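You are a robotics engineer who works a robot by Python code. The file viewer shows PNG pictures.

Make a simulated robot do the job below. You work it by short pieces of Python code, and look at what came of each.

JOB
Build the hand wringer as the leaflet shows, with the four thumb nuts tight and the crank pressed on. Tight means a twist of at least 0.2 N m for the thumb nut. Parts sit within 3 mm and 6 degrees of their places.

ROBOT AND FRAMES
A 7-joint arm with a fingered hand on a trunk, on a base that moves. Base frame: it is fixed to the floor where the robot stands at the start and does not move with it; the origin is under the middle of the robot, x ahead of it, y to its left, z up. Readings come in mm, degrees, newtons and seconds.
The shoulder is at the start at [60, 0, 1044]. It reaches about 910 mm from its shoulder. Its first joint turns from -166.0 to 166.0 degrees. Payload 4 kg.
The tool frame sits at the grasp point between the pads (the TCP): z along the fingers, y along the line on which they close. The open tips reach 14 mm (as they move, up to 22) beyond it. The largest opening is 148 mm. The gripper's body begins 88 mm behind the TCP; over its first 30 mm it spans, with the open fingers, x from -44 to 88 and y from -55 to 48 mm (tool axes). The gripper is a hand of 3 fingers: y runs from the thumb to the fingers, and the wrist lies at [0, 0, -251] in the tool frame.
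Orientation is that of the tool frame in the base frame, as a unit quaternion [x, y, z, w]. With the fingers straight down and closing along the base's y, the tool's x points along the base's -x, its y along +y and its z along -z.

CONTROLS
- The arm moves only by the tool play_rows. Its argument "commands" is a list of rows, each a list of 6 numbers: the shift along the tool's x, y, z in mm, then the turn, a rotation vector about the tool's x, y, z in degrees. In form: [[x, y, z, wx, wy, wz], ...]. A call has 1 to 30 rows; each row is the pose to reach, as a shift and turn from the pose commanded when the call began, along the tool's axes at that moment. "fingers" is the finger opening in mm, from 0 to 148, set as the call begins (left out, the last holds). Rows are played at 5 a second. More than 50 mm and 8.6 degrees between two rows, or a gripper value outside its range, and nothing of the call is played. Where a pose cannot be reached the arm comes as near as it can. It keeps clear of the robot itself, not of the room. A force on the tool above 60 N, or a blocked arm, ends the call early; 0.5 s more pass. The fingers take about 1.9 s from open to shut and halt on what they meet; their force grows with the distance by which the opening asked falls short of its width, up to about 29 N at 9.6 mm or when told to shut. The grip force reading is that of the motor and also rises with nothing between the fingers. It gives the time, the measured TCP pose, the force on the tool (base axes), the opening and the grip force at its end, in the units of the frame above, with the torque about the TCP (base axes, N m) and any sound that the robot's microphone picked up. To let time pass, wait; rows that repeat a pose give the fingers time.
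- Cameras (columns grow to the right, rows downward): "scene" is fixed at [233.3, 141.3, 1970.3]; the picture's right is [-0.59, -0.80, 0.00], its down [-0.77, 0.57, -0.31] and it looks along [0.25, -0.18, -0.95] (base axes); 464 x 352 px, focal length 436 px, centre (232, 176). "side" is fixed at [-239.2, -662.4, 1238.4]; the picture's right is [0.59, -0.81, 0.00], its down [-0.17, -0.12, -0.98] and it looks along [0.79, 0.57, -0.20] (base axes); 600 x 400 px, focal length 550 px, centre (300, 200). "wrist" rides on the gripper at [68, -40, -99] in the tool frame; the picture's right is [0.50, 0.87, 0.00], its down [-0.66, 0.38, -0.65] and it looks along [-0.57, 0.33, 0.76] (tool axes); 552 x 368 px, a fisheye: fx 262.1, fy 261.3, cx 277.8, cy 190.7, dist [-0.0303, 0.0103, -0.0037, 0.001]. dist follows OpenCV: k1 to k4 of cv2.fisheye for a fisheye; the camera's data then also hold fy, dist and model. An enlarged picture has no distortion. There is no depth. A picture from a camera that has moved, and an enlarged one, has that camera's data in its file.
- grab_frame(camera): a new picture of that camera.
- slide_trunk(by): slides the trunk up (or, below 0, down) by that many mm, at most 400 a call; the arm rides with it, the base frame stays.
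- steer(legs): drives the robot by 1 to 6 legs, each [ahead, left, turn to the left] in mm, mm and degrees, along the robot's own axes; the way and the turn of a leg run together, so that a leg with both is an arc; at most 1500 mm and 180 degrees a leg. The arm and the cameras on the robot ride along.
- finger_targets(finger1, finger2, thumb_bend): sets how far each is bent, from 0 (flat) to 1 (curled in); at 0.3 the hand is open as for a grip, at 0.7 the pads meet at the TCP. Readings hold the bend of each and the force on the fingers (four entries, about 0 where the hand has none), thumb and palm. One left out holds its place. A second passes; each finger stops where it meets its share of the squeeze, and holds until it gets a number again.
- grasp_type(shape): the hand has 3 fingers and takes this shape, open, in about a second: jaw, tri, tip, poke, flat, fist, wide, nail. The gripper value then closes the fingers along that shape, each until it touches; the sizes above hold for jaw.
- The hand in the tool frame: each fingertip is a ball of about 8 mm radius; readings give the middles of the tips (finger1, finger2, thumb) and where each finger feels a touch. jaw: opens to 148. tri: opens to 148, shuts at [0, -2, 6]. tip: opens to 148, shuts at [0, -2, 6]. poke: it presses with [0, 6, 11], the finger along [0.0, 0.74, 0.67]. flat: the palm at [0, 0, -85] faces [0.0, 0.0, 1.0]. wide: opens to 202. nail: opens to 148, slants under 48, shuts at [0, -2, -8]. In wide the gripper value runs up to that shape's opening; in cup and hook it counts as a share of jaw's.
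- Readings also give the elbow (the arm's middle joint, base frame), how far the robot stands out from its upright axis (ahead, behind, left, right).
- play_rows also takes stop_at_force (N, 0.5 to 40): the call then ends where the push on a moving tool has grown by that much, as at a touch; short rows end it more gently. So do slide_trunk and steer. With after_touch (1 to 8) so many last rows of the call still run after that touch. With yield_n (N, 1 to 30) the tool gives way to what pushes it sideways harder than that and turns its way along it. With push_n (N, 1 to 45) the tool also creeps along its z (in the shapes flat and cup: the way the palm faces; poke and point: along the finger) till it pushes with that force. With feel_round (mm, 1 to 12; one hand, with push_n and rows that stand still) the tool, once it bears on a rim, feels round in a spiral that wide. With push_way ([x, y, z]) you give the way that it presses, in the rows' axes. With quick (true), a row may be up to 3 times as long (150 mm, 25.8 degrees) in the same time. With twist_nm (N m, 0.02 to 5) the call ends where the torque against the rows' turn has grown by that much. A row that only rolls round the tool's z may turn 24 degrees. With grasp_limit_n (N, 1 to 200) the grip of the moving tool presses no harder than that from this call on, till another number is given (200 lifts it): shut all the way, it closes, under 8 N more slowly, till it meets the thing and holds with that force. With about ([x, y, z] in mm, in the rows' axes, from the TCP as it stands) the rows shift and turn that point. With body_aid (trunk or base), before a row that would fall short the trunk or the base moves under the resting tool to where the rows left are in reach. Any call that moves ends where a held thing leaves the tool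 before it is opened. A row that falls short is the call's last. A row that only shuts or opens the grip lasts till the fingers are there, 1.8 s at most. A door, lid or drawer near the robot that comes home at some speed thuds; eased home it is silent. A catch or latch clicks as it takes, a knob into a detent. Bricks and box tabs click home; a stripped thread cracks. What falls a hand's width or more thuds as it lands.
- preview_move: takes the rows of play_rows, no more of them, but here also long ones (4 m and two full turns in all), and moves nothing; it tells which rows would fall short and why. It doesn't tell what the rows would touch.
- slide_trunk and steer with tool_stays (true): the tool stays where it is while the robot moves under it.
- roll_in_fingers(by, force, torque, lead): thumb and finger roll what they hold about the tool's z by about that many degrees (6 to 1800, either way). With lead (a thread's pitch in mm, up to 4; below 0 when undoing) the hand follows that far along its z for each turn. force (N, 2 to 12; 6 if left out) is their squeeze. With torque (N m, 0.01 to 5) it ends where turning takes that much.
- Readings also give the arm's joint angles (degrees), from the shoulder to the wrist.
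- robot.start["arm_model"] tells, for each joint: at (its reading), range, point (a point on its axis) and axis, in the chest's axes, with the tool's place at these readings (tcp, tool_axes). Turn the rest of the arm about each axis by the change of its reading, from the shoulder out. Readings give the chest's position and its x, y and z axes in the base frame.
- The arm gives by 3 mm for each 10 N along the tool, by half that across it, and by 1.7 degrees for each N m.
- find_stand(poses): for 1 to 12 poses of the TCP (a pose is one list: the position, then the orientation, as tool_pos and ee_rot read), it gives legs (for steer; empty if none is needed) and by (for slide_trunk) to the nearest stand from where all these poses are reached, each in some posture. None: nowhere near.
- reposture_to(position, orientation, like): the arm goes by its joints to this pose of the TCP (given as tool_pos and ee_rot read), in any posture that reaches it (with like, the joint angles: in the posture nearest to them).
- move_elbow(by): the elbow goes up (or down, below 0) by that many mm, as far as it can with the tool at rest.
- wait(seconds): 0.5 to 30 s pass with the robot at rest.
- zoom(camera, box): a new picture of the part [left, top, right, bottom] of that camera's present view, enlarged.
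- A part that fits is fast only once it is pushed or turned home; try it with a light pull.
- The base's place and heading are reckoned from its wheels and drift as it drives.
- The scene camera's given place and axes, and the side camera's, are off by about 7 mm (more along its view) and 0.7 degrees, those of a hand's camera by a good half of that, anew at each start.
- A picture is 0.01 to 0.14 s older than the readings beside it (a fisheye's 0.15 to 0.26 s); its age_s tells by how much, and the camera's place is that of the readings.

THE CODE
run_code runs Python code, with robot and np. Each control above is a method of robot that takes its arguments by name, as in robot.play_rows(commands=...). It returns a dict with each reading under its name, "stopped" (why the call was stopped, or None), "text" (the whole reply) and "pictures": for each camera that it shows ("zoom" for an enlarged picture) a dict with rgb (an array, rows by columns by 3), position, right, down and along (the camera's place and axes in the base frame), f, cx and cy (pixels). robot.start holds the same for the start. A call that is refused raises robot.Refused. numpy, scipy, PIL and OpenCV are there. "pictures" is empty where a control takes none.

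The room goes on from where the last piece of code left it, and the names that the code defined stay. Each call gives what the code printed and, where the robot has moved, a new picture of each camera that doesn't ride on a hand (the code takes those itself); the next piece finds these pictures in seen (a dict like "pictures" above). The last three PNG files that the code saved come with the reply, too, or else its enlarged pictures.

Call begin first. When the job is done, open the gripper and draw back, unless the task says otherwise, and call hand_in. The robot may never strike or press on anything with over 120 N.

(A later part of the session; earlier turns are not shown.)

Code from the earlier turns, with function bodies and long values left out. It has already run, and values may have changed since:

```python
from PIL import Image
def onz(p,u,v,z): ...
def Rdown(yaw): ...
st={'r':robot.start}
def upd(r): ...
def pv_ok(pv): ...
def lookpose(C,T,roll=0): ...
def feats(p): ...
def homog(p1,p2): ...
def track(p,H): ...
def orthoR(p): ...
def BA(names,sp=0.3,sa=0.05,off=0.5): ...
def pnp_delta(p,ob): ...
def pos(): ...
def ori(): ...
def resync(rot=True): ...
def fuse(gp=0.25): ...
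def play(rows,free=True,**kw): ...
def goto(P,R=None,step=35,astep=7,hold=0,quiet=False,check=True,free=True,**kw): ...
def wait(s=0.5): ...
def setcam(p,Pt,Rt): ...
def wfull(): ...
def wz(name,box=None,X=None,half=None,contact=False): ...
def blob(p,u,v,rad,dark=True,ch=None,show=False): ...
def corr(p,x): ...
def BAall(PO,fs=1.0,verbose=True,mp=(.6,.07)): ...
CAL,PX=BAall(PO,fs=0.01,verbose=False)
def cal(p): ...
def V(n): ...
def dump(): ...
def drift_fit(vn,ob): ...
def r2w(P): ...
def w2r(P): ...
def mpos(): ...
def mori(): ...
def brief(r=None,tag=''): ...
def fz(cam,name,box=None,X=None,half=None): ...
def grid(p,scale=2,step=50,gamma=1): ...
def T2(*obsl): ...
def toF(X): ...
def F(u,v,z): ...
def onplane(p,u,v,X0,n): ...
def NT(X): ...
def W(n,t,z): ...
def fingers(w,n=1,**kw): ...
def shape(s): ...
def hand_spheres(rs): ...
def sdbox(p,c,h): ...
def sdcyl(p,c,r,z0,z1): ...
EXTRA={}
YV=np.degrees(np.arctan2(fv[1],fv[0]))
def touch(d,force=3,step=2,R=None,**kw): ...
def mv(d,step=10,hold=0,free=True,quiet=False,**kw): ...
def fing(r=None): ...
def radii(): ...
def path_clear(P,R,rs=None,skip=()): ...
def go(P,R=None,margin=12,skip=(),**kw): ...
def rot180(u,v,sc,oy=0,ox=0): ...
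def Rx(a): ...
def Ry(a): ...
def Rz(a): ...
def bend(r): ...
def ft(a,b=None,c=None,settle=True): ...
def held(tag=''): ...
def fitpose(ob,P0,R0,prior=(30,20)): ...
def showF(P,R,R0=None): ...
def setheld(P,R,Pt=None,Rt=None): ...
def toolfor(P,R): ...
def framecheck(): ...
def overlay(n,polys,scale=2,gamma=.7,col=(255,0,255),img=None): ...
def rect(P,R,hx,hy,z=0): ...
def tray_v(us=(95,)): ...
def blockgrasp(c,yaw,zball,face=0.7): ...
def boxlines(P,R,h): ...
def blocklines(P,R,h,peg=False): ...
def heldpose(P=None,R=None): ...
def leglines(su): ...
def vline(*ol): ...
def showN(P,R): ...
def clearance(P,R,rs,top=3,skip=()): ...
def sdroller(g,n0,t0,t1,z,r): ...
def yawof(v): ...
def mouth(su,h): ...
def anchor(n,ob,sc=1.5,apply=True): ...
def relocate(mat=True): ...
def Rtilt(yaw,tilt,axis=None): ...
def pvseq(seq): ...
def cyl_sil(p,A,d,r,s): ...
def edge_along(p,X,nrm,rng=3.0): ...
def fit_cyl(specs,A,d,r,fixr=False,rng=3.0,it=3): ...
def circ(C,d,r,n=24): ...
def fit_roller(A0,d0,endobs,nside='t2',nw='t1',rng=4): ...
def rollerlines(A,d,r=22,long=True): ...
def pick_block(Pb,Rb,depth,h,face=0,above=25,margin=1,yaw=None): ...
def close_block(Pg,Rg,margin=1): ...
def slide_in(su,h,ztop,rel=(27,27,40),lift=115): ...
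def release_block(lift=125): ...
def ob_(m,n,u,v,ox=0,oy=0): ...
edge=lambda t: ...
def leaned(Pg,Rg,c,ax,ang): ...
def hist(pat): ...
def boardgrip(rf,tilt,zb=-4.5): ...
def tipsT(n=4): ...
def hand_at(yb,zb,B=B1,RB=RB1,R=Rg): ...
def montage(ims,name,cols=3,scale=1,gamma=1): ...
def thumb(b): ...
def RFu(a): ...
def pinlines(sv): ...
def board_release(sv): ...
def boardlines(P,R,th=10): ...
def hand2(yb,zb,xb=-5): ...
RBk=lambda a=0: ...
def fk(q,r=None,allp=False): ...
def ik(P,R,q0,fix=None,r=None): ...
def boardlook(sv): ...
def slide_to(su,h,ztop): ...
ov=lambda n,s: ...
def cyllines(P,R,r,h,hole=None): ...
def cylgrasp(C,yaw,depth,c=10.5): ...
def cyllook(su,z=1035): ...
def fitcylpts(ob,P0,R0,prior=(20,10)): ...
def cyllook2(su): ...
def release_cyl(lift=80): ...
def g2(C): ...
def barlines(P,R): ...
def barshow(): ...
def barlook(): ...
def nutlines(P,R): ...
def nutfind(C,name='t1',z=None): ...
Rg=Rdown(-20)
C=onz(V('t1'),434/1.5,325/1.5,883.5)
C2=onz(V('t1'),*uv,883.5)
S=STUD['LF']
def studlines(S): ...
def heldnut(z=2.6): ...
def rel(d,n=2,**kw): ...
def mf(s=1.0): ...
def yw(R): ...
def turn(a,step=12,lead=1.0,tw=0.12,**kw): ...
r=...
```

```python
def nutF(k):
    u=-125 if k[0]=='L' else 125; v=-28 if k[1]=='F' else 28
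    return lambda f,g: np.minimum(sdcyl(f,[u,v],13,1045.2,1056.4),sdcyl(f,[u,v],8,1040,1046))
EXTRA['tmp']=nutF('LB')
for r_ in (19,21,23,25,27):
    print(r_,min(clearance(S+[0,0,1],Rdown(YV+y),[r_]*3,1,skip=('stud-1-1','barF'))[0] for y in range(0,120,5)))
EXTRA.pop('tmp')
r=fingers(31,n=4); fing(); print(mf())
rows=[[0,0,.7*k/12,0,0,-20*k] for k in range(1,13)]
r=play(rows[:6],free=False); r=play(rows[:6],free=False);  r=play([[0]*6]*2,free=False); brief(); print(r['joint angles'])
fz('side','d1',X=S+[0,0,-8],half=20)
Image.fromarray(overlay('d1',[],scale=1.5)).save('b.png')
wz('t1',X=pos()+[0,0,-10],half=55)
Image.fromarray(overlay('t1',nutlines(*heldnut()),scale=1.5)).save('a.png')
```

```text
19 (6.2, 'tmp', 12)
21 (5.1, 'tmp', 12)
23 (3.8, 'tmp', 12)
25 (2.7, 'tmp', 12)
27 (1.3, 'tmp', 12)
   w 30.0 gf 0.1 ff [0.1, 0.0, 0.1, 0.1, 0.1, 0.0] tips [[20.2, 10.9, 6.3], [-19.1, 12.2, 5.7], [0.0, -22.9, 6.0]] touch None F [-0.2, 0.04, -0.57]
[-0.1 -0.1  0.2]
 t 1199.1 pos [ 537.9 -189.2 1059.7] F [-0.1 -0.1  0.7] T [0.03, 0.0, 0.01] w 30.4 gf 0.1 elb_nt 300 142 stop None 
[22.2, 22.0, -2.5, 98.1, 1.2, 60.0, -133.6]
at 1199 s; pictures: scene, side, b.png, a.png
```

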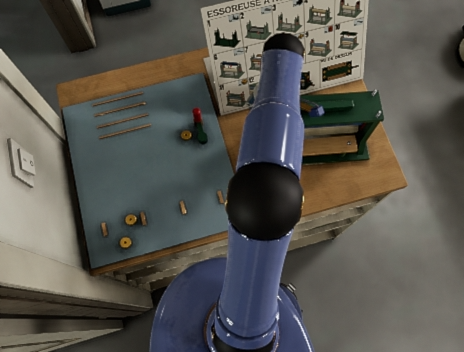

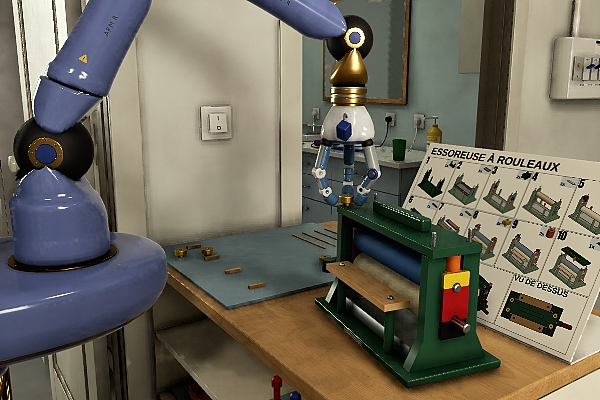

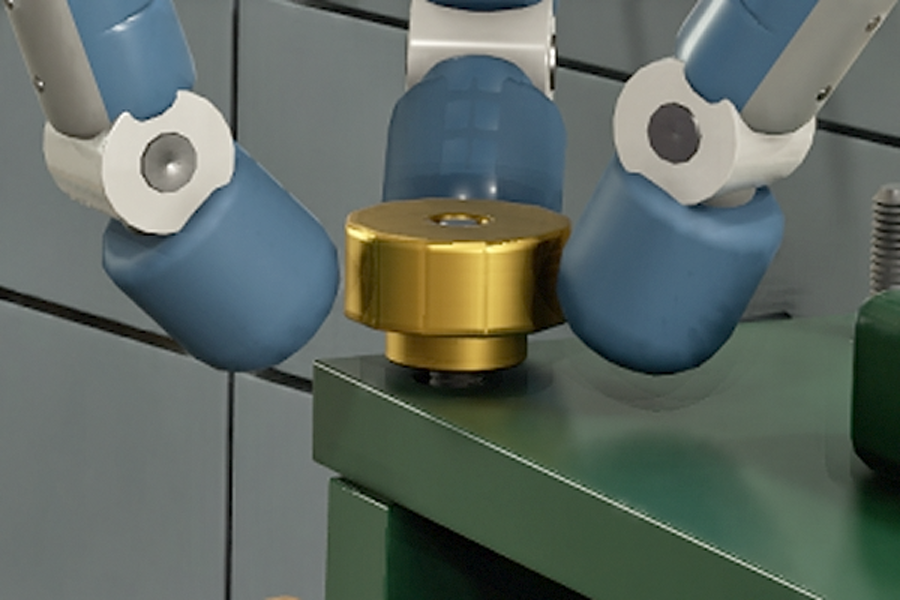

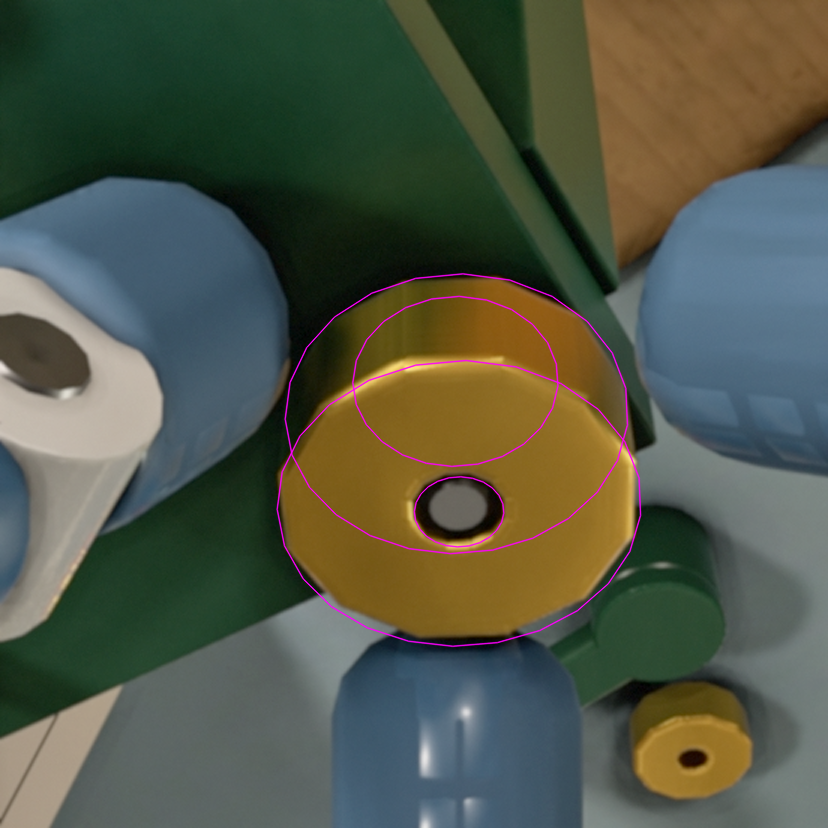

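```python
def back(a,dz=0.0,w=31):
    fingers(w,n=4); ff=st['r']['finger forces']
    if max(ff)>1: fingers(w,n=2); ff=st['r']['finger forces']
    assert max(ff)<1, ff
    while a>0.01:
        b=min(a,120); n=int(np.ceil(b/20)); r=play([[0,0,dz*k/n,0,0,-b*k/n] for k in range(1,n+1)],free=False); dz=0; a-=b
        assert not r['stopped']
    play([[0]*6]*2,free=False)
def grip(N=8):
    r=fingers(0,n=5,grasp_limit_n=N); print(' grip',r['grip_width'],r['finger forces'][:5],'F',r.get('mean force'),'touch z',[t[2] for t in r.get('touch',[]) if t]); return r
tot=240; done=False
for s_ in range(3):
    grip(8); a=0
    for k in range(2):
        y0=yw(mori()); r=turn(120,step=10,tw=0.1); d=(y0-yw(mori())+30)%360-30; a+=d; tot+=d
        if r['stopped']: done=True; break
    if done: break
    back(240)
print('total',tot,'this stroke',a); print(mf()); brief()
fz('side','d1',X=S+[0,0,-8],half=20)
Image.fromarray(overlay('d1',[],scale=1.5)).save('b.png')
wz('t1',X=pos()+[0,0,-10],half=55)
Image.fromarray(overlay('t1',[],scale=1.5)).save('a.png')
```

```text
grip 19.9 [6.1, 4.7, 0.0, 0.0, 6.4] F [-0.29, -0.55, 0.28] touch z [6.2, 6.3, 5.6]
turn 120 yaw -2.2 -> -121.9 j7 -22.3 p [ 537.5 -189.3 1059.7] F [0.9, -1.1, 0.3] T [0.01, 0.0, 0.03] ff [5.8, 5.4, 0.1, 0.1, 5.1] stop None 
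turn 120 yaw -121.9 -> 117.9 j7 86.2 p [ 537.9 -189.6 1059.4] F [-0.7, -1.0, 0.3] T [0.0, -0.03, 0.06] ff [6.3, 5.5, 0.0, 0.1, 6.3] stop None 
 grip 19.9 [6.6, 7.2, 0.0, 0.1, 9.4] F [0.54, -1.18, 0.32] touch z [4.8, 6.3, 6.0]
turn 120 yaw -2.3 -> -122.0 j7 -21.2 p [ 537.4 -189.9 1060.7] F [1.5, -1.9, -0.1] T [0.05, 0.0, 0.02] ff [7.7, 8.6, 0.1, 0.0, 7.8] stop None 
turn 120 yaw -122.0 -> 117.9 j7 86.7 p [ 537.6 -189.6 1060.9] F [0.4, -1.0, -0.2] T [-0.03, -0.02, 0.02] ff [6.4, 6.8, 0.0, 0.0, 6.9] stop None 
 grip 22.6 [4.6, 5.1, 0.1, 0.0, 4.6] F [0.05, 0.26, 0.44] touch z [6.2, 5.3, 5.7]
turn 120 yaw -2.3 -> -122.1 j7 -21.9 p [ 538.8 -189.  1060.2] F [0.5, -0.9, 0.9] T [-0.03, -0.03, 0.03] ff [5.6, 6.7, 0.1, 0.0, 5.4] stop None 
turn 120 yaw -122.1 -> 117.8 j7 86.7 p [ 537.9 -189.2 1058.6] F [-1.1, -1.0, -0.6] T [-0.04, 0.02, 0.05] ff [5.7, 6.2, 0.1, 0.0, 3.9] stop None 
total 959.7000828008022 this stroke 239.9274582163474
[-0.2  0.   0.3]
 t 1239.6 pos [ 537.7 -188.1 1060.2] F [0.5 0.1 0.1] T [0.0, -0.01, -0.02] w 30.2 gf 0.1 elb_nt 300 142 stop None
at 1240 s; pictures: scene, side, b.png, a.png
```

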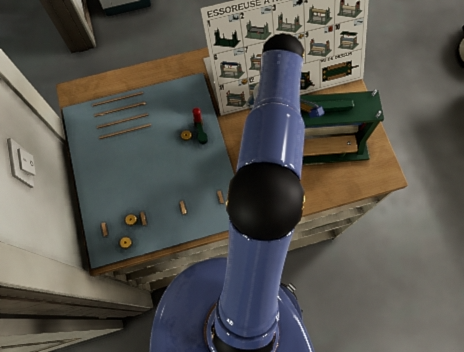

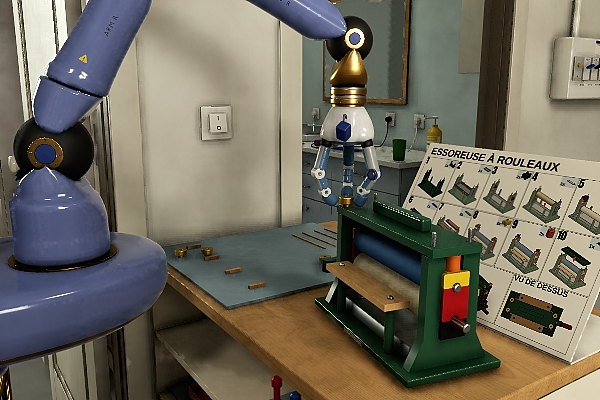

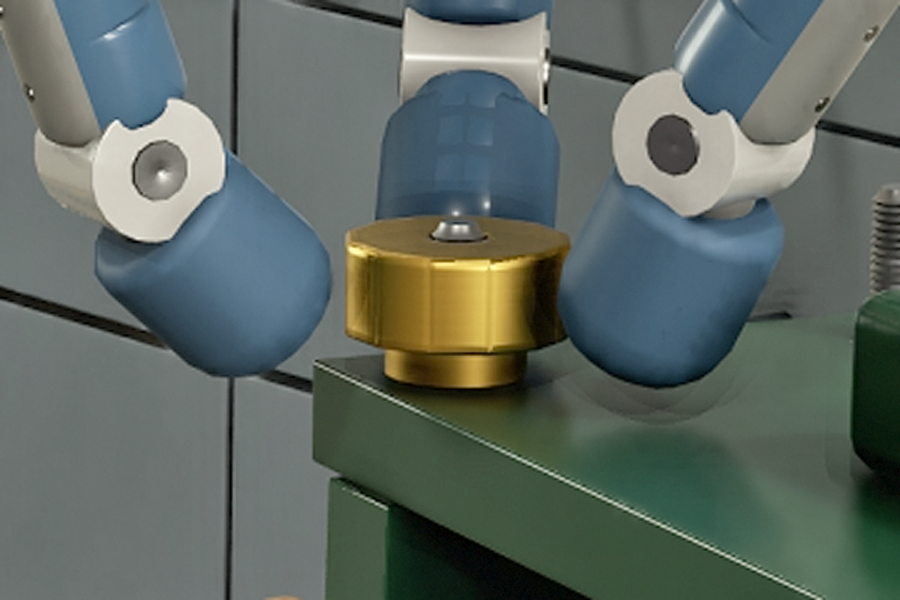

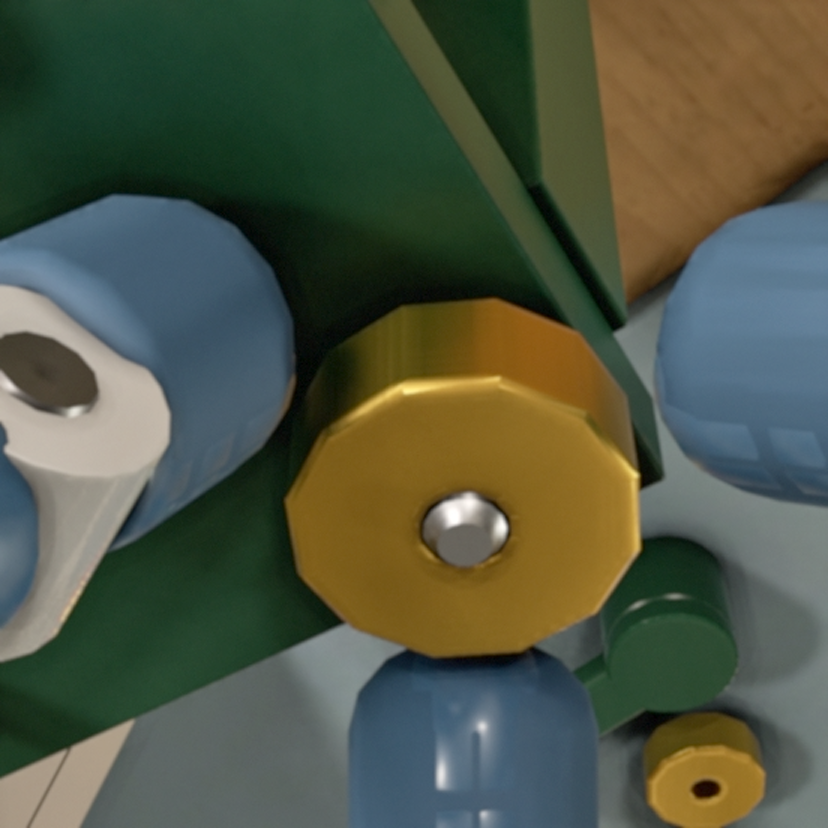

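```python
rel([.2,-.4,-.6],2)
grip(8); a=0
for k in range(4):
    y0=yw(mori()); r=turn(60,step=5,tw=0.1); d=(y0-yw(mori())+30)%360-30; a+=d; tot+=d
    if r['stopped']: break
print('total',tot,'this stroke',a); print(mf()); print(st['r']['text'])
fz('side','d1',X=S+[0,0,-8],half=20)
Image.fromarray(overlay('d1',[],scale=1.5)).save('b.png')
wz('t1',X=pos()+[0,0,-10],half=55)
Image.fromarray(overlay('t1',[],scale=1.5)).save('a.png')
```

```text
grip 20.6 [5.3, 5.3, 0.0, 0.1, 6.0] F [0.15, -0.4, 0.31] touch z [6.0, 5.8, 6.8]
turn 60 yaw -2.2 -> -62.1 j7 -77.1 p [ 538.5 -189.4 1059. ] F [1.7, 0.3, 0.2] T [0.0, -0.02, 0.05] ff [5.7, 6.2, 0.0, 0.1, 6.2] stop None 
turn 60 yaw -62.1 -> -122.2 j7 -21.6 p [ 538.6 -189.7 1059. ] F [-0.2, -0.9, 1.1] T [-0.04, -0.03, 0.06] ff [6.0, 6.0, 0.1, 0.0, 6.7] stop None 
turn 60 yaw -122.2 -> 177.9 j7 33.2 p [ 537.9 -188.7 1058.9] F [-0.7, -1.4, 0.1] T [0.0, -0.03, 0.06] ff [7.9, 8.0, 0.0, 0.0, 8.3] stop None 
turn 60 yaw 177.9 -> 118.2 j7 86.2 p [ 538.2 -188.5 1058.6] F [-0.6, -1.3, 1.5] T [-0.01, 0.0, 0.16] ff [9.1, 9.0, 0.0, 0.0, 8.2] stop stopped in row 12: the torque grew by the amount asked; the commanded pose is now the measured one 
total 1199.3295306775012 this stroke 239.62944787669892
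[-0.4 -0.1  1. ]
clock: 1255.0
tool_pos: [541.5, -183.7, 1058.6]
ee_rot: [0.859, -0.513, 0.0, -0.001]
contact_force: [0.0, -0.2, 0.6]
mean force: [-0.39, -0.15, 1.02]
wrist_torque: [-0.02, -0.03, 0.18]
grip_width: 18.4
grasp_force: 8.1
shape: tip
bend: [0.64, 0.65, 0.65]
finger forces: [9.1, 8.8, 0.0, 0.1, 8.2, 0.0]
fingertips: [[16.4, 9.2, 6.2], [-16.3, 9.2, 6.1], [-0.1, -18.4, 5.9]]
touch: [[10.8, 7.0, 5.3], [-10.9, 7.1, 5.9], [-0.2, -11.9, 5.5]]
joint angles: [-13.3, 30.2, -50.4, 98.4, 25.8, 63.8, 86.2]
elbow: [400.8, 84.7, 1423.1]
trunk travel left (down, up): [-579.0, 11.0]
robot x, y, heading: [158.5, 163.2, -20.8]
stands out: [585.0, 342.0, 312.0, 273.0]
chest position: [158.7, 159.1, 1143.1]
chest axes: [[0.9366, -0.3505, 0.0], [0.3505, 0.9366, 0.0], [0.0, 0.0, 1.0]]
at 1255 s; pictures: scene, side, b.png, a.png
```

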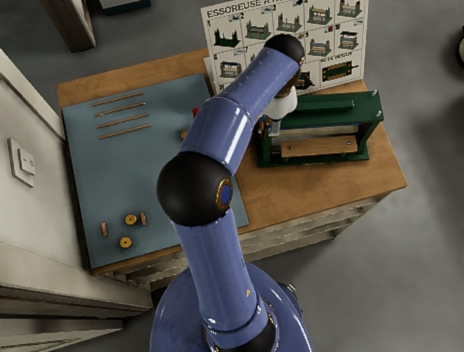

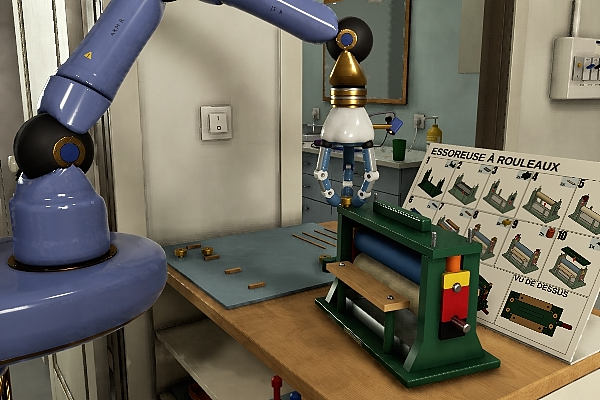

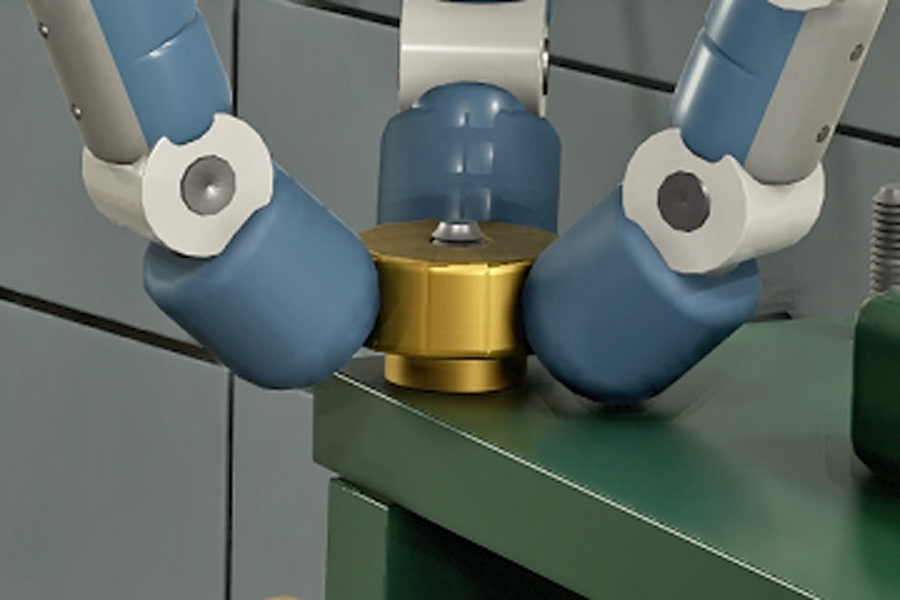

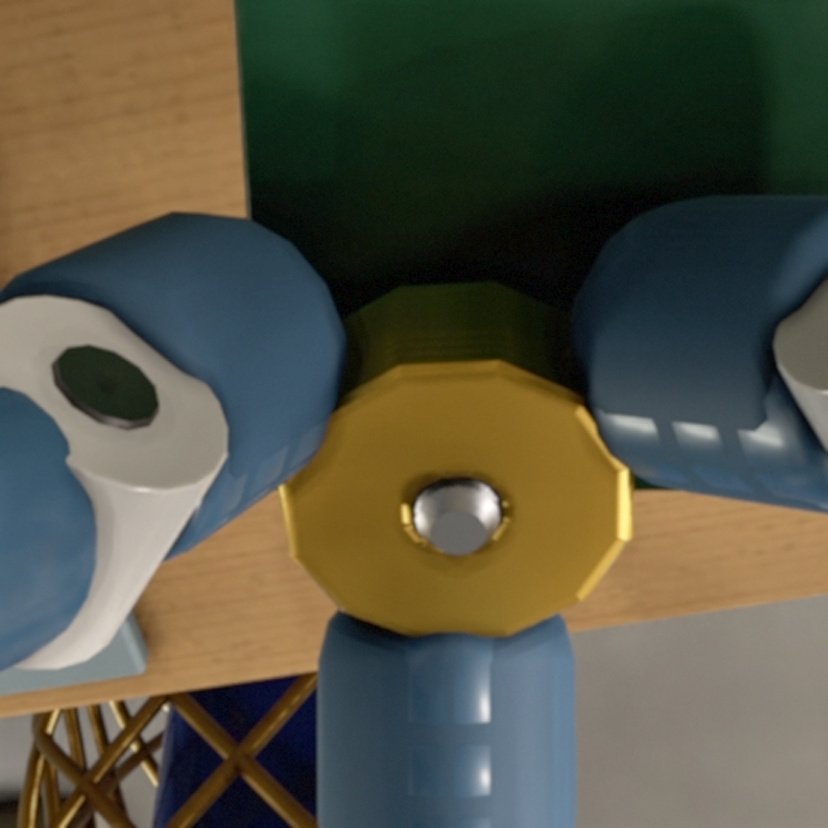

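```python
def tq(n=4):
    T=[];Fm=[]
    for k in range(n): r=wait(0.5); T.append(r['wrist_torque'][2]); Fm.append(r['mean force'])
    return float(np.mean(T)),np.mean(Fm,0)
r=fingers(0,n=4,grasp_limit_n=16); fing(); print(tq())
def tighten(goal=0.33,step=2,nmax=14):
    for k in range(nmax):
        r=play([[0,0,0,0,0,step/2],[0,0,0,0,0,step],[0,0,0,0,0,step]],free=False)
        T,Fm=tq(3); print(k,'yaw',round(yw(mori()),1),'Tz',round(T,3),'F',Fm.round(1),'ff',st['r']['finger forces'][:5],r['stopped'],[l for l in r['text'].split('\n') if 'sound' in l or 'heard' in l])
        if T>=goal or r['stopped']: break
    return T
tighten(0.33,2,8)
wz('t2',X=pos()+[0,0,-10],half=55)
Image.fromarray(overlay('t2',[],scale=1.5)).save('a.png')
```

```text
w 19.2 gf 16.3 ff [16.7, 15.1, 0.0, 0.0, 15.4, 0.1] tips [[15.1, 8.9, 5.8], [-14.9, 8.6, 5.6], [0.6, -16.5, 6.0]] touch [[9.7, 7.2, 5.9], [-11.7, 6.0, 4.9], [0.6, -11.5, 5.9]] F [0.45, -0.15, 0.46]
(0.1525, array([ 0.6, -0.4,  0.1]))
0 yaw 116.5 Tz 0.18 F [-0.1 -0.   0.1] ff [17.1, 16.3, 0.1, 0.1, 14.0] None []
1 yaw 114.3 Tz 0.183 F [-0.2  0.1 -0. ] ff [16.4, 16.4, 0.0, 0.1, 13.6] None []
2 yaw 112.5 Tz 0.21 F [-0.3 -0.2  0.3] ff [17.0, 16.6, 0.1, 0.0, 14.0] None []
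3 yaw 110.5 Tz 0.227 F [0.3 0.2 0.5] ff [17.2, 16.7, 0.1, 0.1, 14.6] None []
4 yaw 108.4 Tz 0.23 F [-0.4 -0.2  0.6] ff [17.5, 16.9, 0.1, 0.0, 13.9] None []
5 yaw 106.5 Tz 0.227 F [-0.4 -0.4  0.7] ff [17.6, 17.5, 0.0, 0.0, 14.0] None []
6 yaw 104.6 Tz 0.227 F [-0.5  0.1  0.1] ff [17.3, 17.3, 0.0, 0.0, 13.6] None []
7 yaw 102.5 Tz 0.24 F [-0.8  0.   0.1] ff [17.2, 17.2, 0.0, 0.0, 13.8] None []
at 1276 s; pictures: scene, side, a.png
```

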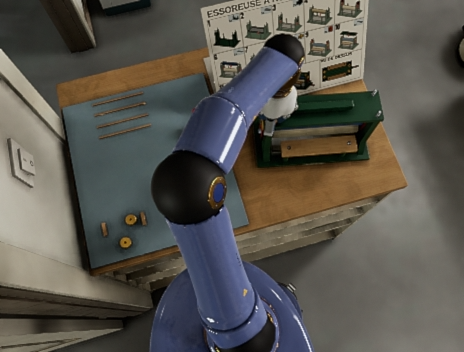

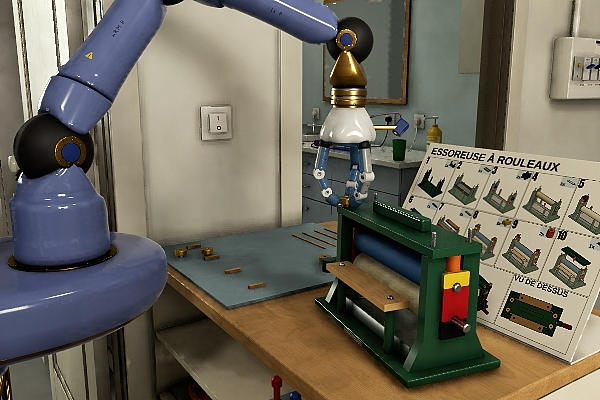

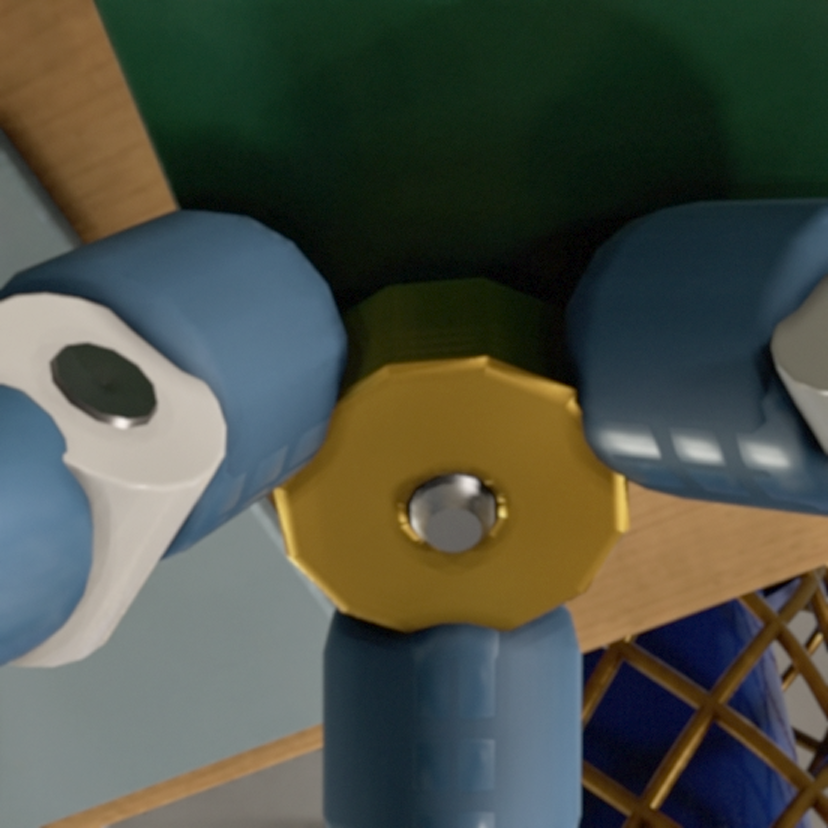

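```python
tighten(0.32,4,7)
wz('t3',X=pos()+[0,0,-10],half=55)
Image.fromarray(overlay('t3',[],scale=1.5)).save('a.png')
```

```text
0 yaw 98.6 Tz 0.25 F [-0.6  0.   0.1] ff [17.6, 17.3, 0.1, 0.0, 14.0] None []
1 yaw 94.8 Tz 0.28 F [-0.5  0.1  0.6] ff [17.4, 17.6, 0.1, 0.0, 14.6] None []
2 yaw 90.4 Tz 0.293 F [ 0.6 -0.2  0.7] ff [17.4, 16.9, 0.0, 0.1, 15.1] None []
3 yaw 86.5 Tz 0.33 F [ 0.4 -0.4  0.4] ff [17.6, 18.1, 0.0, 0.0, 15.7] None []
at 1284 s; pictures: scene, side, a.png
```

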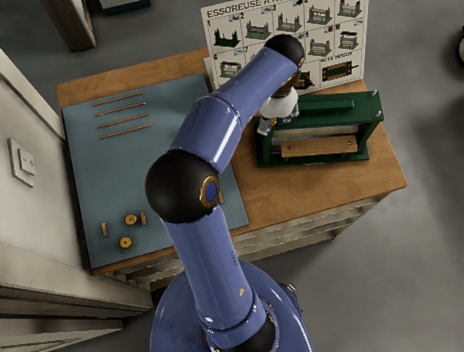

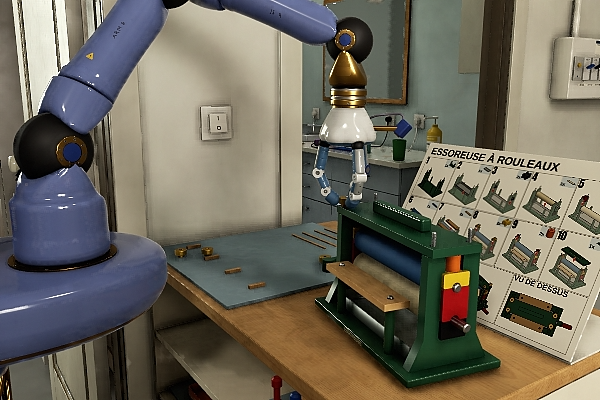

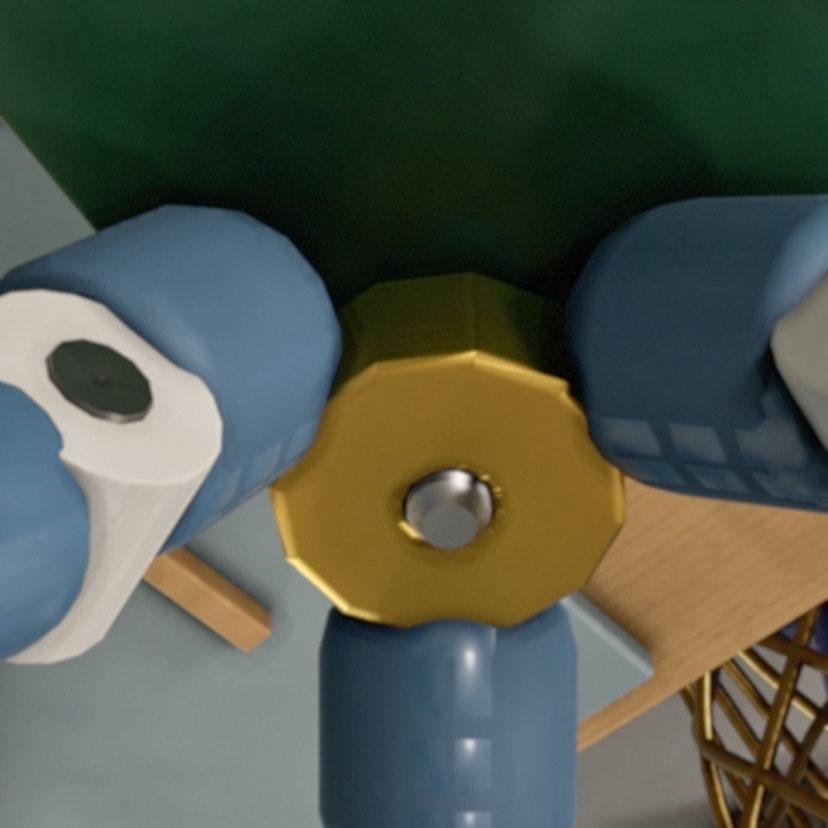

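```python
fingers(34,n=5); fing(); print('zero',tq(6))
assert max(st['r']['finger forces'])<1
EXTRA['nutLF']=nutF('LF')
r=touch([0,0,20],force=3,step=4); assert not r['stopped']
go(pos()+[0,0,45],step=15,margin=3)
print(yw(ori()),st['r']['joint angles'])
for k in range(2): play([[0,0,0,0,0,-j*15.] for j in range(1,6)])
brief(); print(yw(ori()),st['r']['joint angles'])
fz('side','d1',X=F(0,0,1000),half=90); Image.fromarray(overlay('d1',[],scale=1.5)).save('b.png')
# pick yaws
for nm in ('nutA','nutB','nutC'):
    Cn=np.r_[PX[nm][:2],885.5] if 0 else None
print({k:(PX[k],NT(PX[k])) for k in ('nutA','nutB','nutC','nutD')},C,C2)
```

```text
w 34.2 gf 0.0 ff [0.0, 0.0, 0.1, 0.1, 0.0, 0.1] tips [[21.8, 12.9, 5.9], [-22.5, 13.2, 6.4], [-0.4, -25.1, 6.0]] touch None F [-0.22, -0.12, 0.32]
zero (0.01, array([-0.1, -0.1,  0.2]))
 t 1291.0 pos [ 537.8 -188.5 1076.1] F [0.5 0.1 0.2] T [0.01, -0.01, 0.0] w 34.2 gf 0.1 elb_nt 346 234 stop None 
 t 1292.1 pos [ 538.1 -187.5 1123. ] F [-0.7 -0.2  0.6] T [0.01, -0.03, -0.01] w 34.2 gf 0.1 elb_nt 333 232 stop None 
86.06630095246035 [-19.1, 29.2, -60.2, 91.5, 26.2, 74.7, 118.3]
 t 1295.0 pos [ 538.8 -188.6 1123. ] F [-1.1  0.5  0.3] T [-0.01, -0.02, 0.0] w 34.2 gf 0.1 elb_nt 302 181 stop None 
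-123.80879900973626 [1.6, 20.8, -29.3, 91.4, 10.9, 70.9, -20.0]
{'nutA': (array([696.4, -42.5, 883.5]), array([667.3, 203.7, 883.5])), 'nutB': (array([588.2, 200.8, 883.5]), array([480.9, 393.9, 883.5])), 'nutC': (array([547.2, 242.3, 883.6]), array([427.9, 418.3, 883.6])), 'nutD': (array([453.8,   0.7, 883.5]), array([424.9, 159.3, 883.5]))} [452.4  -0.3 883.5] [452.8   0.7 883.5]
at 1295 s; pictures: scene, side, b.png
```

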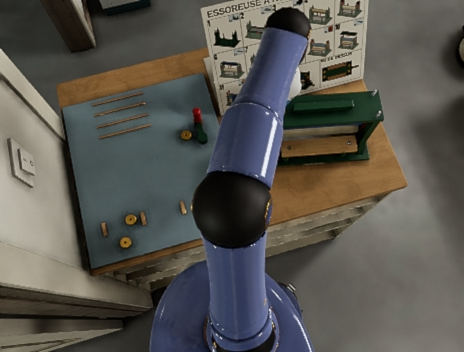

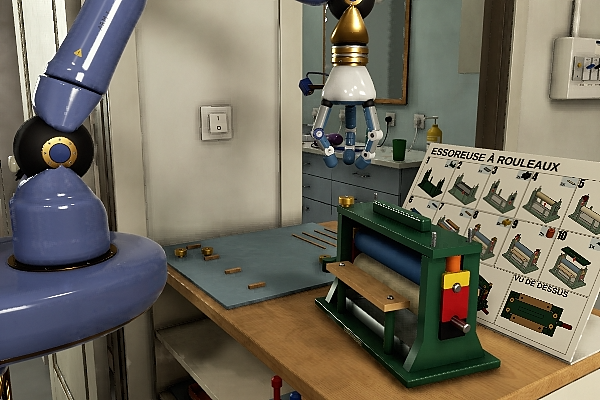

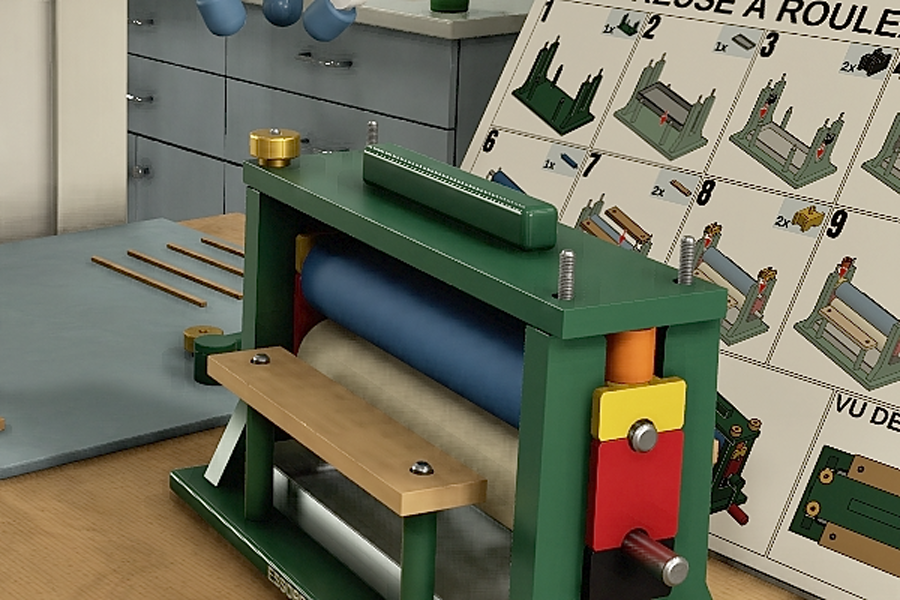

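```python
q0=np.array(st['r']['joint angles'])
for nm in ('nutC','nutB','nutA'):
    Cn=np.r_[PX[nm][:2],885.5]; print(nm)
    for y in range(-130,131,15):
        q,e=ik(Cn,Rdown(y),q0,fix=(2,0))
        print('  ',y,clearance(Cn,Rdown(y),[28]*3,2,skip=(nm,'mat')),clearance(Cn,Rdown(y),[19]*3,1,skip=(nm,'mat')),q.round(0),round(e,1))
```

```text
nutC
   -130 [(8.2, 'nutB', 2), (12.9, 'batten3', 22)] [(11.9, 'nutB', 2)] [-39.  29.  -0. 129.  -0.  22. 148.] 0.0
   -115 [(2.5, 'nutB', 2), (19.0, 'batten3', 22)] [(7.7, 'nutB', 2)] [-39.  29.  -0. 129.  -0.  22. 133.] 0.0
   -100 [(1.8, 'nutB', 2), (26.7, 'batten3', 22)] [(7.1, 'nutB', 2)] [-39.  29.  -0. 129.  -0.  22. 118.] 0.0
   -85 [(6.0, 'nutB', 2), (27.5, 'wall', 50)] [(10.3, 'nutB', 2)] [-39.  29.  -0. 129.  -0.  22. 103.] 0.0
   -70 [(14.1, 'nutB', 2), (17.6, 'wall', 50)] [(16.6, 'nutB', 2)] [-39.  29.   0. 129. 180. -22. -92.] 0.0
   -55 [(13.2, 'wall', 50), (21.9, 'batten3', 2)] [(13.2, 'wall', 50)] [ -39.   29.    0.  129.  180.  -22. -107.] 0.0
   -40 [(9.9, 'casing', 50), (14.5, 'wall', 50)] [(9.9, 'casing', 50)] [-39.  29.  -0. 129.  -0.  22.  58.] 0.0
   -25 [(8.5, 'casing', 50), (11.2, 'batten3', 2)] [(8.5, 'casing', 50)] [-39.  29.  -0. 129.  -0.  22.  43.] 0.0
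   -10 [(8.2, 'nutB', 12), (12.9, 'batten3', 2)] [(11.9, 'nutB', 12)] [-39.  29.  -0. 129.  -0.  22.  28.] 0.0
   5 [(2.5, 'nutB', 12), (19.0, 'batten3', 2)] [(7.7, 'nutB', 12)] [-39.  29.  -0. 129.  -0.  22.  13.] 0.0
   20 [(1.8, 'nutB', 12), (26.7, 'batten3', 2)] [(7.1, 'nutB', 12)] [-39.  29.  -0. 129.  -0.  22.  -2.] 0.0
   35 [(6.0, 'nutB', 12), (34.1, 'batten3', 2)] [(10.3, 'nutB', 12)] [-39.  29.  -0. 129.  -0.  22. -17.] 0.0
   50 [(14.1, 'nutB', 12), (29.7, 'batten3', 12)] [(16.6, 'nutB', 12)] [-39.  29.   0. 129.  -0.  22. -32.] 0.0
   65 [(21.9, 'batten3', 12), (23.2, 'nutB', 12)] [(24.1, 'nutB', 12)] [-39.  29.   0. 129.  -0.  22. -47.] 0.0
   80 [(15.1, 'batten3', 12), (21.4, 'batten2', 22)] [(19.5, 'batten3', 12)] [-39.  29.   0. 129.  -0.  22. -62.] 0.0
   95 [(11.2, 'batten3', 12), (16.8, 'nutB', 22)] [(16.7, 'batten3', 12)] [-39.  29.   0. 129.  -0.  22. -77.] 0.0
   110 [(8.2, 'nutB', 22), (12.9, 'batten3', 12)] [(11.9, 'nutB', 22)] [-39.  29.   0. 129.  -0.  22. -92.] 0.0
   125 [(2.5, 'nutB', 22), (19.0, 'batten3', 12)] [(7.7, 'nutB', 22)] [ -39.   29.    0.  129.   -0.   22. -107.] 0.0
nutB
   -130 [(2.9, 'batten2', 2), (14.1, 'nutC', 12)] [(6.9, 'batten2', 2)] [-31.  32.  -0. 123.  -0.  26. 140.] 0.0
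   -115 [(9.7, 'batten2', 2), (23.2, 'nutC', 12)] [(11.4, 'batten2', 2)] [-31.  32.  -0. 123.  -0.  26. 125.] 0.0
   -100 [(4.3, 'batten2', 12), (24.0, 'batten3', 21)] [(8.9, 'batten2', 12)] [-31.  32.  -0. 123.  -0.  26. 110.] 0.0
   -85 [(0.1, 'batten2', 12), (16.8, 'nutC', 22)] [(5.6, 'batten2', 12)] [-31.  32.  -0. 123.  -0.  26.  95.] 0.0
   -70 [(-2.3, 'batten2', 12), (8.2, 'nutC', 22)] [(3.7, 'batten2', 12)] [-31.  32.  -0. 123.  -0.  26.  80.] 0.0
   -55 [(-3.1, 'batten2', 12), (2.5, 'nutC', 22)] [(2.9, 'batten2', 12)] [-31.  32.  -0. 123.  -0.  26.  65.] 0.0
   -40 [(-2.9, 'batten2', 12), (1.8, 'nutC', 22)] [(3.1, 'batten2', 12)] [-31.  32.  -0. 123.  -0.  26.  50.] 0.0
   -25 [(-1.6, 'batten2', 12), (6.0, 'nutC', 22)] [(4.3, 'batten2', 12)] [-31.  32.  -0. 123.  -0.  26.  35.] 0.0
   -10 [(2.9, 'batten2', 12), (14.1, 'nutC', 22)] [(6.9, 'batten2', 12)] [-31.  32.  -0. 123.  -0.  26.  20.] 0.0
   5 [(9.7, 'batten2', 12), (23.2, 'nutC', 22)] [(11.4, 'batten2', 12)] [-31.  32.  -0. 123.  -0.  26.   5.] 0.0
   20 [(4.3, 'batten2', 22), (24.0, 'batten3', 1)] [(8.9, 'batten2', 22)] [-31.  32.  -0. 123.  -0.  26. -10.] 0.0
   35 [(0.1, 'batten2', 22), (16.8, 'nutC', 2)] [(5.6, 'batten2', 22)] [-31.  32.  -0. 123.  -0.  26. -25.] 0.0
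   50 [(-2.3, 'batten2', 22), (8.2, 'nutC', 2)] [(3.7, 'batten2', 22)] [-31.  32.   0. 123.  -0.  26. -40.] 0.0
   65 [(-3.1, 'batten2', 22), (2.5, 'nutC', 2)] [(2.9, 'batten2', 22)] [-31.  32.   0. 123.  -0.  26. -55.] 0.0
   80 [(-2.9, 'batten2', 22), (1.8, 'nutC', 2)] [(3.1, 'batten2', 22)] [-31.  32.   0. 123.  -0.  26. -70.] 0.0
   95 [(-1.6, 'batten2', 22), (6.0, 'nutC', 2)] [(4.3, 'batten2', 22)] [-31.  32.   0. 123.  -0.  26. -85.] 0.0
   110 [(2.9, 'batten2', 22), (14.1, 'nutC', 2)] [(6.9, 'batten2', 22)] [ -31.   32.    0.  123.   -0.   26. -100.] 0.0
   125 [(9.7, 'batten2', 22), (23.2, 'nutC', 2)] [(11.4, 'batten2', 22)] [ -31.   32.    0.  123.   -0.   26. -115.] 0.0
nutA
   -130 [(-19.9, 'crank', 0), (60.8, 'leaflet', 0)] [(-18.2, 'crank', 0)] [ -1.  46.  -0.  91.  -0.  42. 110.] 0.0
   -115 [(-6.4, 'crank', 0), (67.0, 'leaflet', 0)] [(-6.6, 'crank', 0)] [-1. 46. -0. 91. -0. 42. 95.] 0.0
   -100 [(-4.9, 'crank', 12), (77.4, 'leaflet', 0)] [(-2.6, 'crank', 12)] [-1. 46. -0. 91. -0. 42. 80.] 0.0
   -85 [(-11.4, 'crank', 12), (88.6, 'leaflet', 12)] [(-6.8, 'crank', 12)] [-1. 46. -0. 91. -0. 42. 65.] 0.0
   -70 [(-10.9, 'crank', 12), (79.2, 'leaflet', 11)] [(-6.7, 'crank', 12)] [-1. 46. -0. 91. -0. 42. 50.] 0.0
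   -55 [(-11.4, 'crank', 12), (71.2, 'leaflet', 11)] [(-6.8, 'crank', 12)] [-1. 46. -0. 91. -0. 42. 35.] 0.0
   -40 [(-11.4, 'crank', 12), (64.7, 'leaflet', 11)] [(-6.7, 'crank', 12)] [-1. 46. -0. 91. -0. 42. 20.] 0.0
   -25 [(-10.0, 'crank', 10), (60.1, 'leaflet', 10)] [(-10.0, 'crank', 10)] [-1. 46. -0. 91. -0. 42.  5.] 0.0
   -10 [(-19.9, 'crank', 10), (60.8, 'leaflet', 10)] [(-18.2, 'crank', 10)] [ -1.  46.  -0.  91.  -0.  42. -10.] 0.0
   5 [(-6.4, 'crank', 10), (67.0, 'leaflet', 10)] [(-6.6, 'crank', 10)] [ -1.  46.  -0.  91.  -0.  42. -25.] 0.0
   20 [(-4.9, 'crank', 22), (77.4, 'leaflet', 10)] [(-2.6, 'crank', 22)] [ -1.  46.  -0.  91.  -0.  42. -40.] 0.0
   35 [(-11.4, 'crank', 22), (88.6, 'leaflet', 22)] [(-6.8, 'crank', 22)] [ -1.  46.  -0.  91.  -0.  42. -55.] 0.0
   50 [(-10.9, 'crank', 22), (79.2, 'leaflet', 21)] [(-6.7, 'crank', 22)] [ -1.  46.  -0.  91.  -0.  42. -70.] 0.0
   65 [(-11.4, 'crank', 22), (71.2, 'leaflet', 21)] [(-6.8, 'crank', 22)] [ -1.  46.   0.  91.  -0.  42. -85.] 0.0
   80 [(-11.4, 'crank', 22), (64.7, 'leaflet', 21)] [(-6.7, 'crank', 22)] [  -1.   46.    0.   91.   -0.   42. -100.] 0.0
   95 [(-10.0, 'crank', 20), (60.1, 'leaflet', 20)] [(-10.0, 'crank', 20)] [  -1.   46.    0.   91.   -0.   42. -115.] 0.0
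   110 [(-19.9, 'crank', 20), (60.8, 'leaflet', 20)] [(-18.2, 'crank', 20)] [  -1.   46.    0.   91.   -0.   42. -130.] 0.0
   125 [(-6.4, 'crank', 20), (67.0, 'leaflet', 20)] [(-6.6, 'crank', 20)] [  -1.   46.    0.   91.   -0.   42. -145.] 0.0
at 1295 s; pictures: none, as the robot has not moved
```

```python
def yawto(y,step=15):
    """pure roll to a down-pointing yaw y given as unwrapped offset"""
    pass
def tonut(nm,yaw,w=40):
    global C,C2,Rg
    C=np.r_[PX[nm][:2],883.5]; Rg=Rdown(yaw)
    fingers(w,n=2)
    go(np.r_[C[:2],1100],Rg,step=35,astep=8,quiet=True)
    go(C+[0,0,60],Rg,step=30,quiet=True)
    go(C+[0,0,30],Rg,step=8,hold=3,margin=8); wait()
    wz('t1',X=C,half=60); uv,ar=nutfind(C,'t1'); C2=onz(V('t1'),*uv,883.5); print('C',C,'C2',C2,'area',round(ar,1),st['r']['joint angles'])
    Image.fromarray(overlay('t1',nutlines(C2,np.eye(3)),scale=1.5)).save('a.png')
tonut('nutC',62)
```

```text
t 1301.9 pos [548.3 241.3 913.5] F [ 0.1  0.  -0.4] T [0.01, 0.01, -0.02] w 39.6 gf 0.0 elb_nt 289 309 stop None 
C [547.2 242.3 883.5] C2 [546.  241.4 883.5] area 28.0 [-36.7, 24.3, 2.2, 128.7, -2.1, 26.9, -42.0]
at 1302 s; pictures: scene, side, a.png
```

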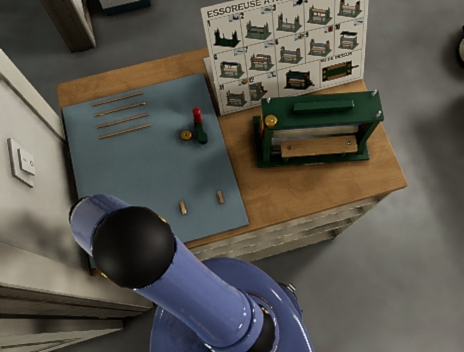

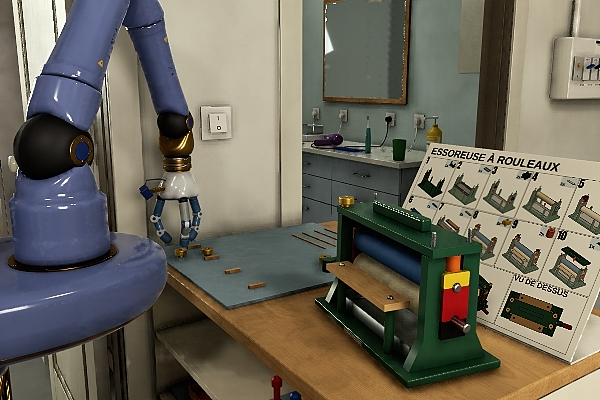

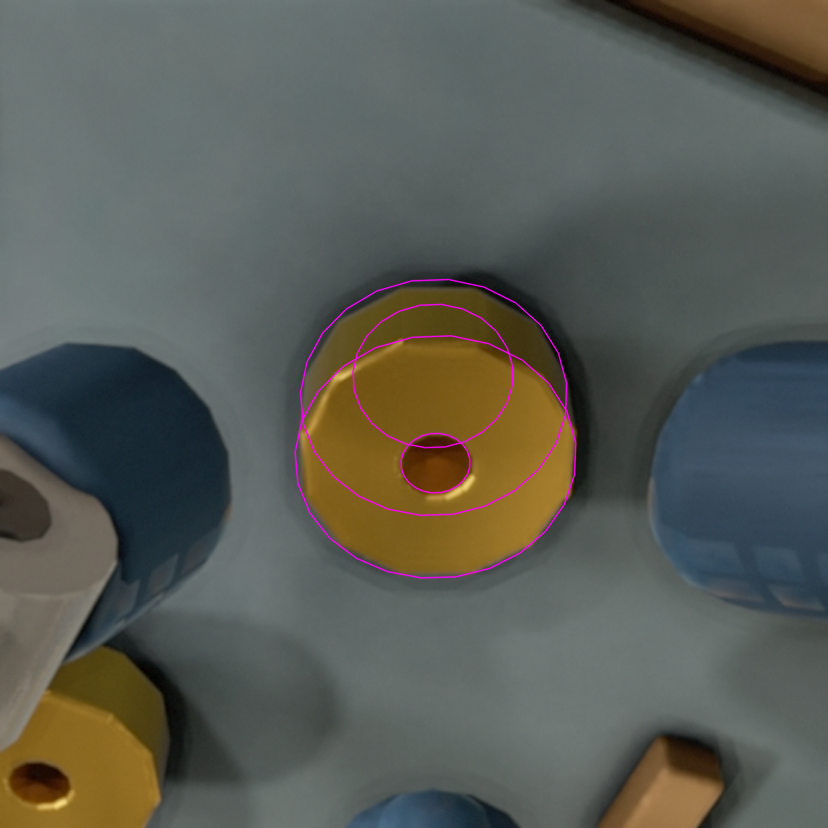

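```python
def picknut(nm):
    r=go(C2+[0,0,2],Rg,step=3,margin=1,stop_at_force=2.5,free=False,hold=2,skip=(nm,)); assert not r['stopped']
    r=fingers(30,n=2); r=fingers(0,n=6,grasp_limit_n=8); fing()
    wz('t1',X=C2,half=60); Image.fromarray(overlay('t1',nutlines(*heldnut()),scale=1.5)).save('a.png')
picknut('nutC')
```

```text
t 1305.0 pos [546.8 241.2 884.7] F [0.8 0.1 0.3] T [0.01, -0.01, 0.01] w 39.6 gf 0.1 elb_nt 309 320 stop None 
   w 21.0 gf 7.9 ff [7.2, 7.2, 0.1, 0.0, 7.2, 0.1] tips [[16.2, 8.6, 6.0], [-16.5, 9.2, 5.4], [0.3, -17.9, 6.6]] touch [[11.3, 6.9, 6.5], [-10.8, 5.5, 6.1], [0.5, -11.7, 5.7]] F [-0.06, 0.05, 0.3]
at 1308 s; pictures: scene, side, a.png
```

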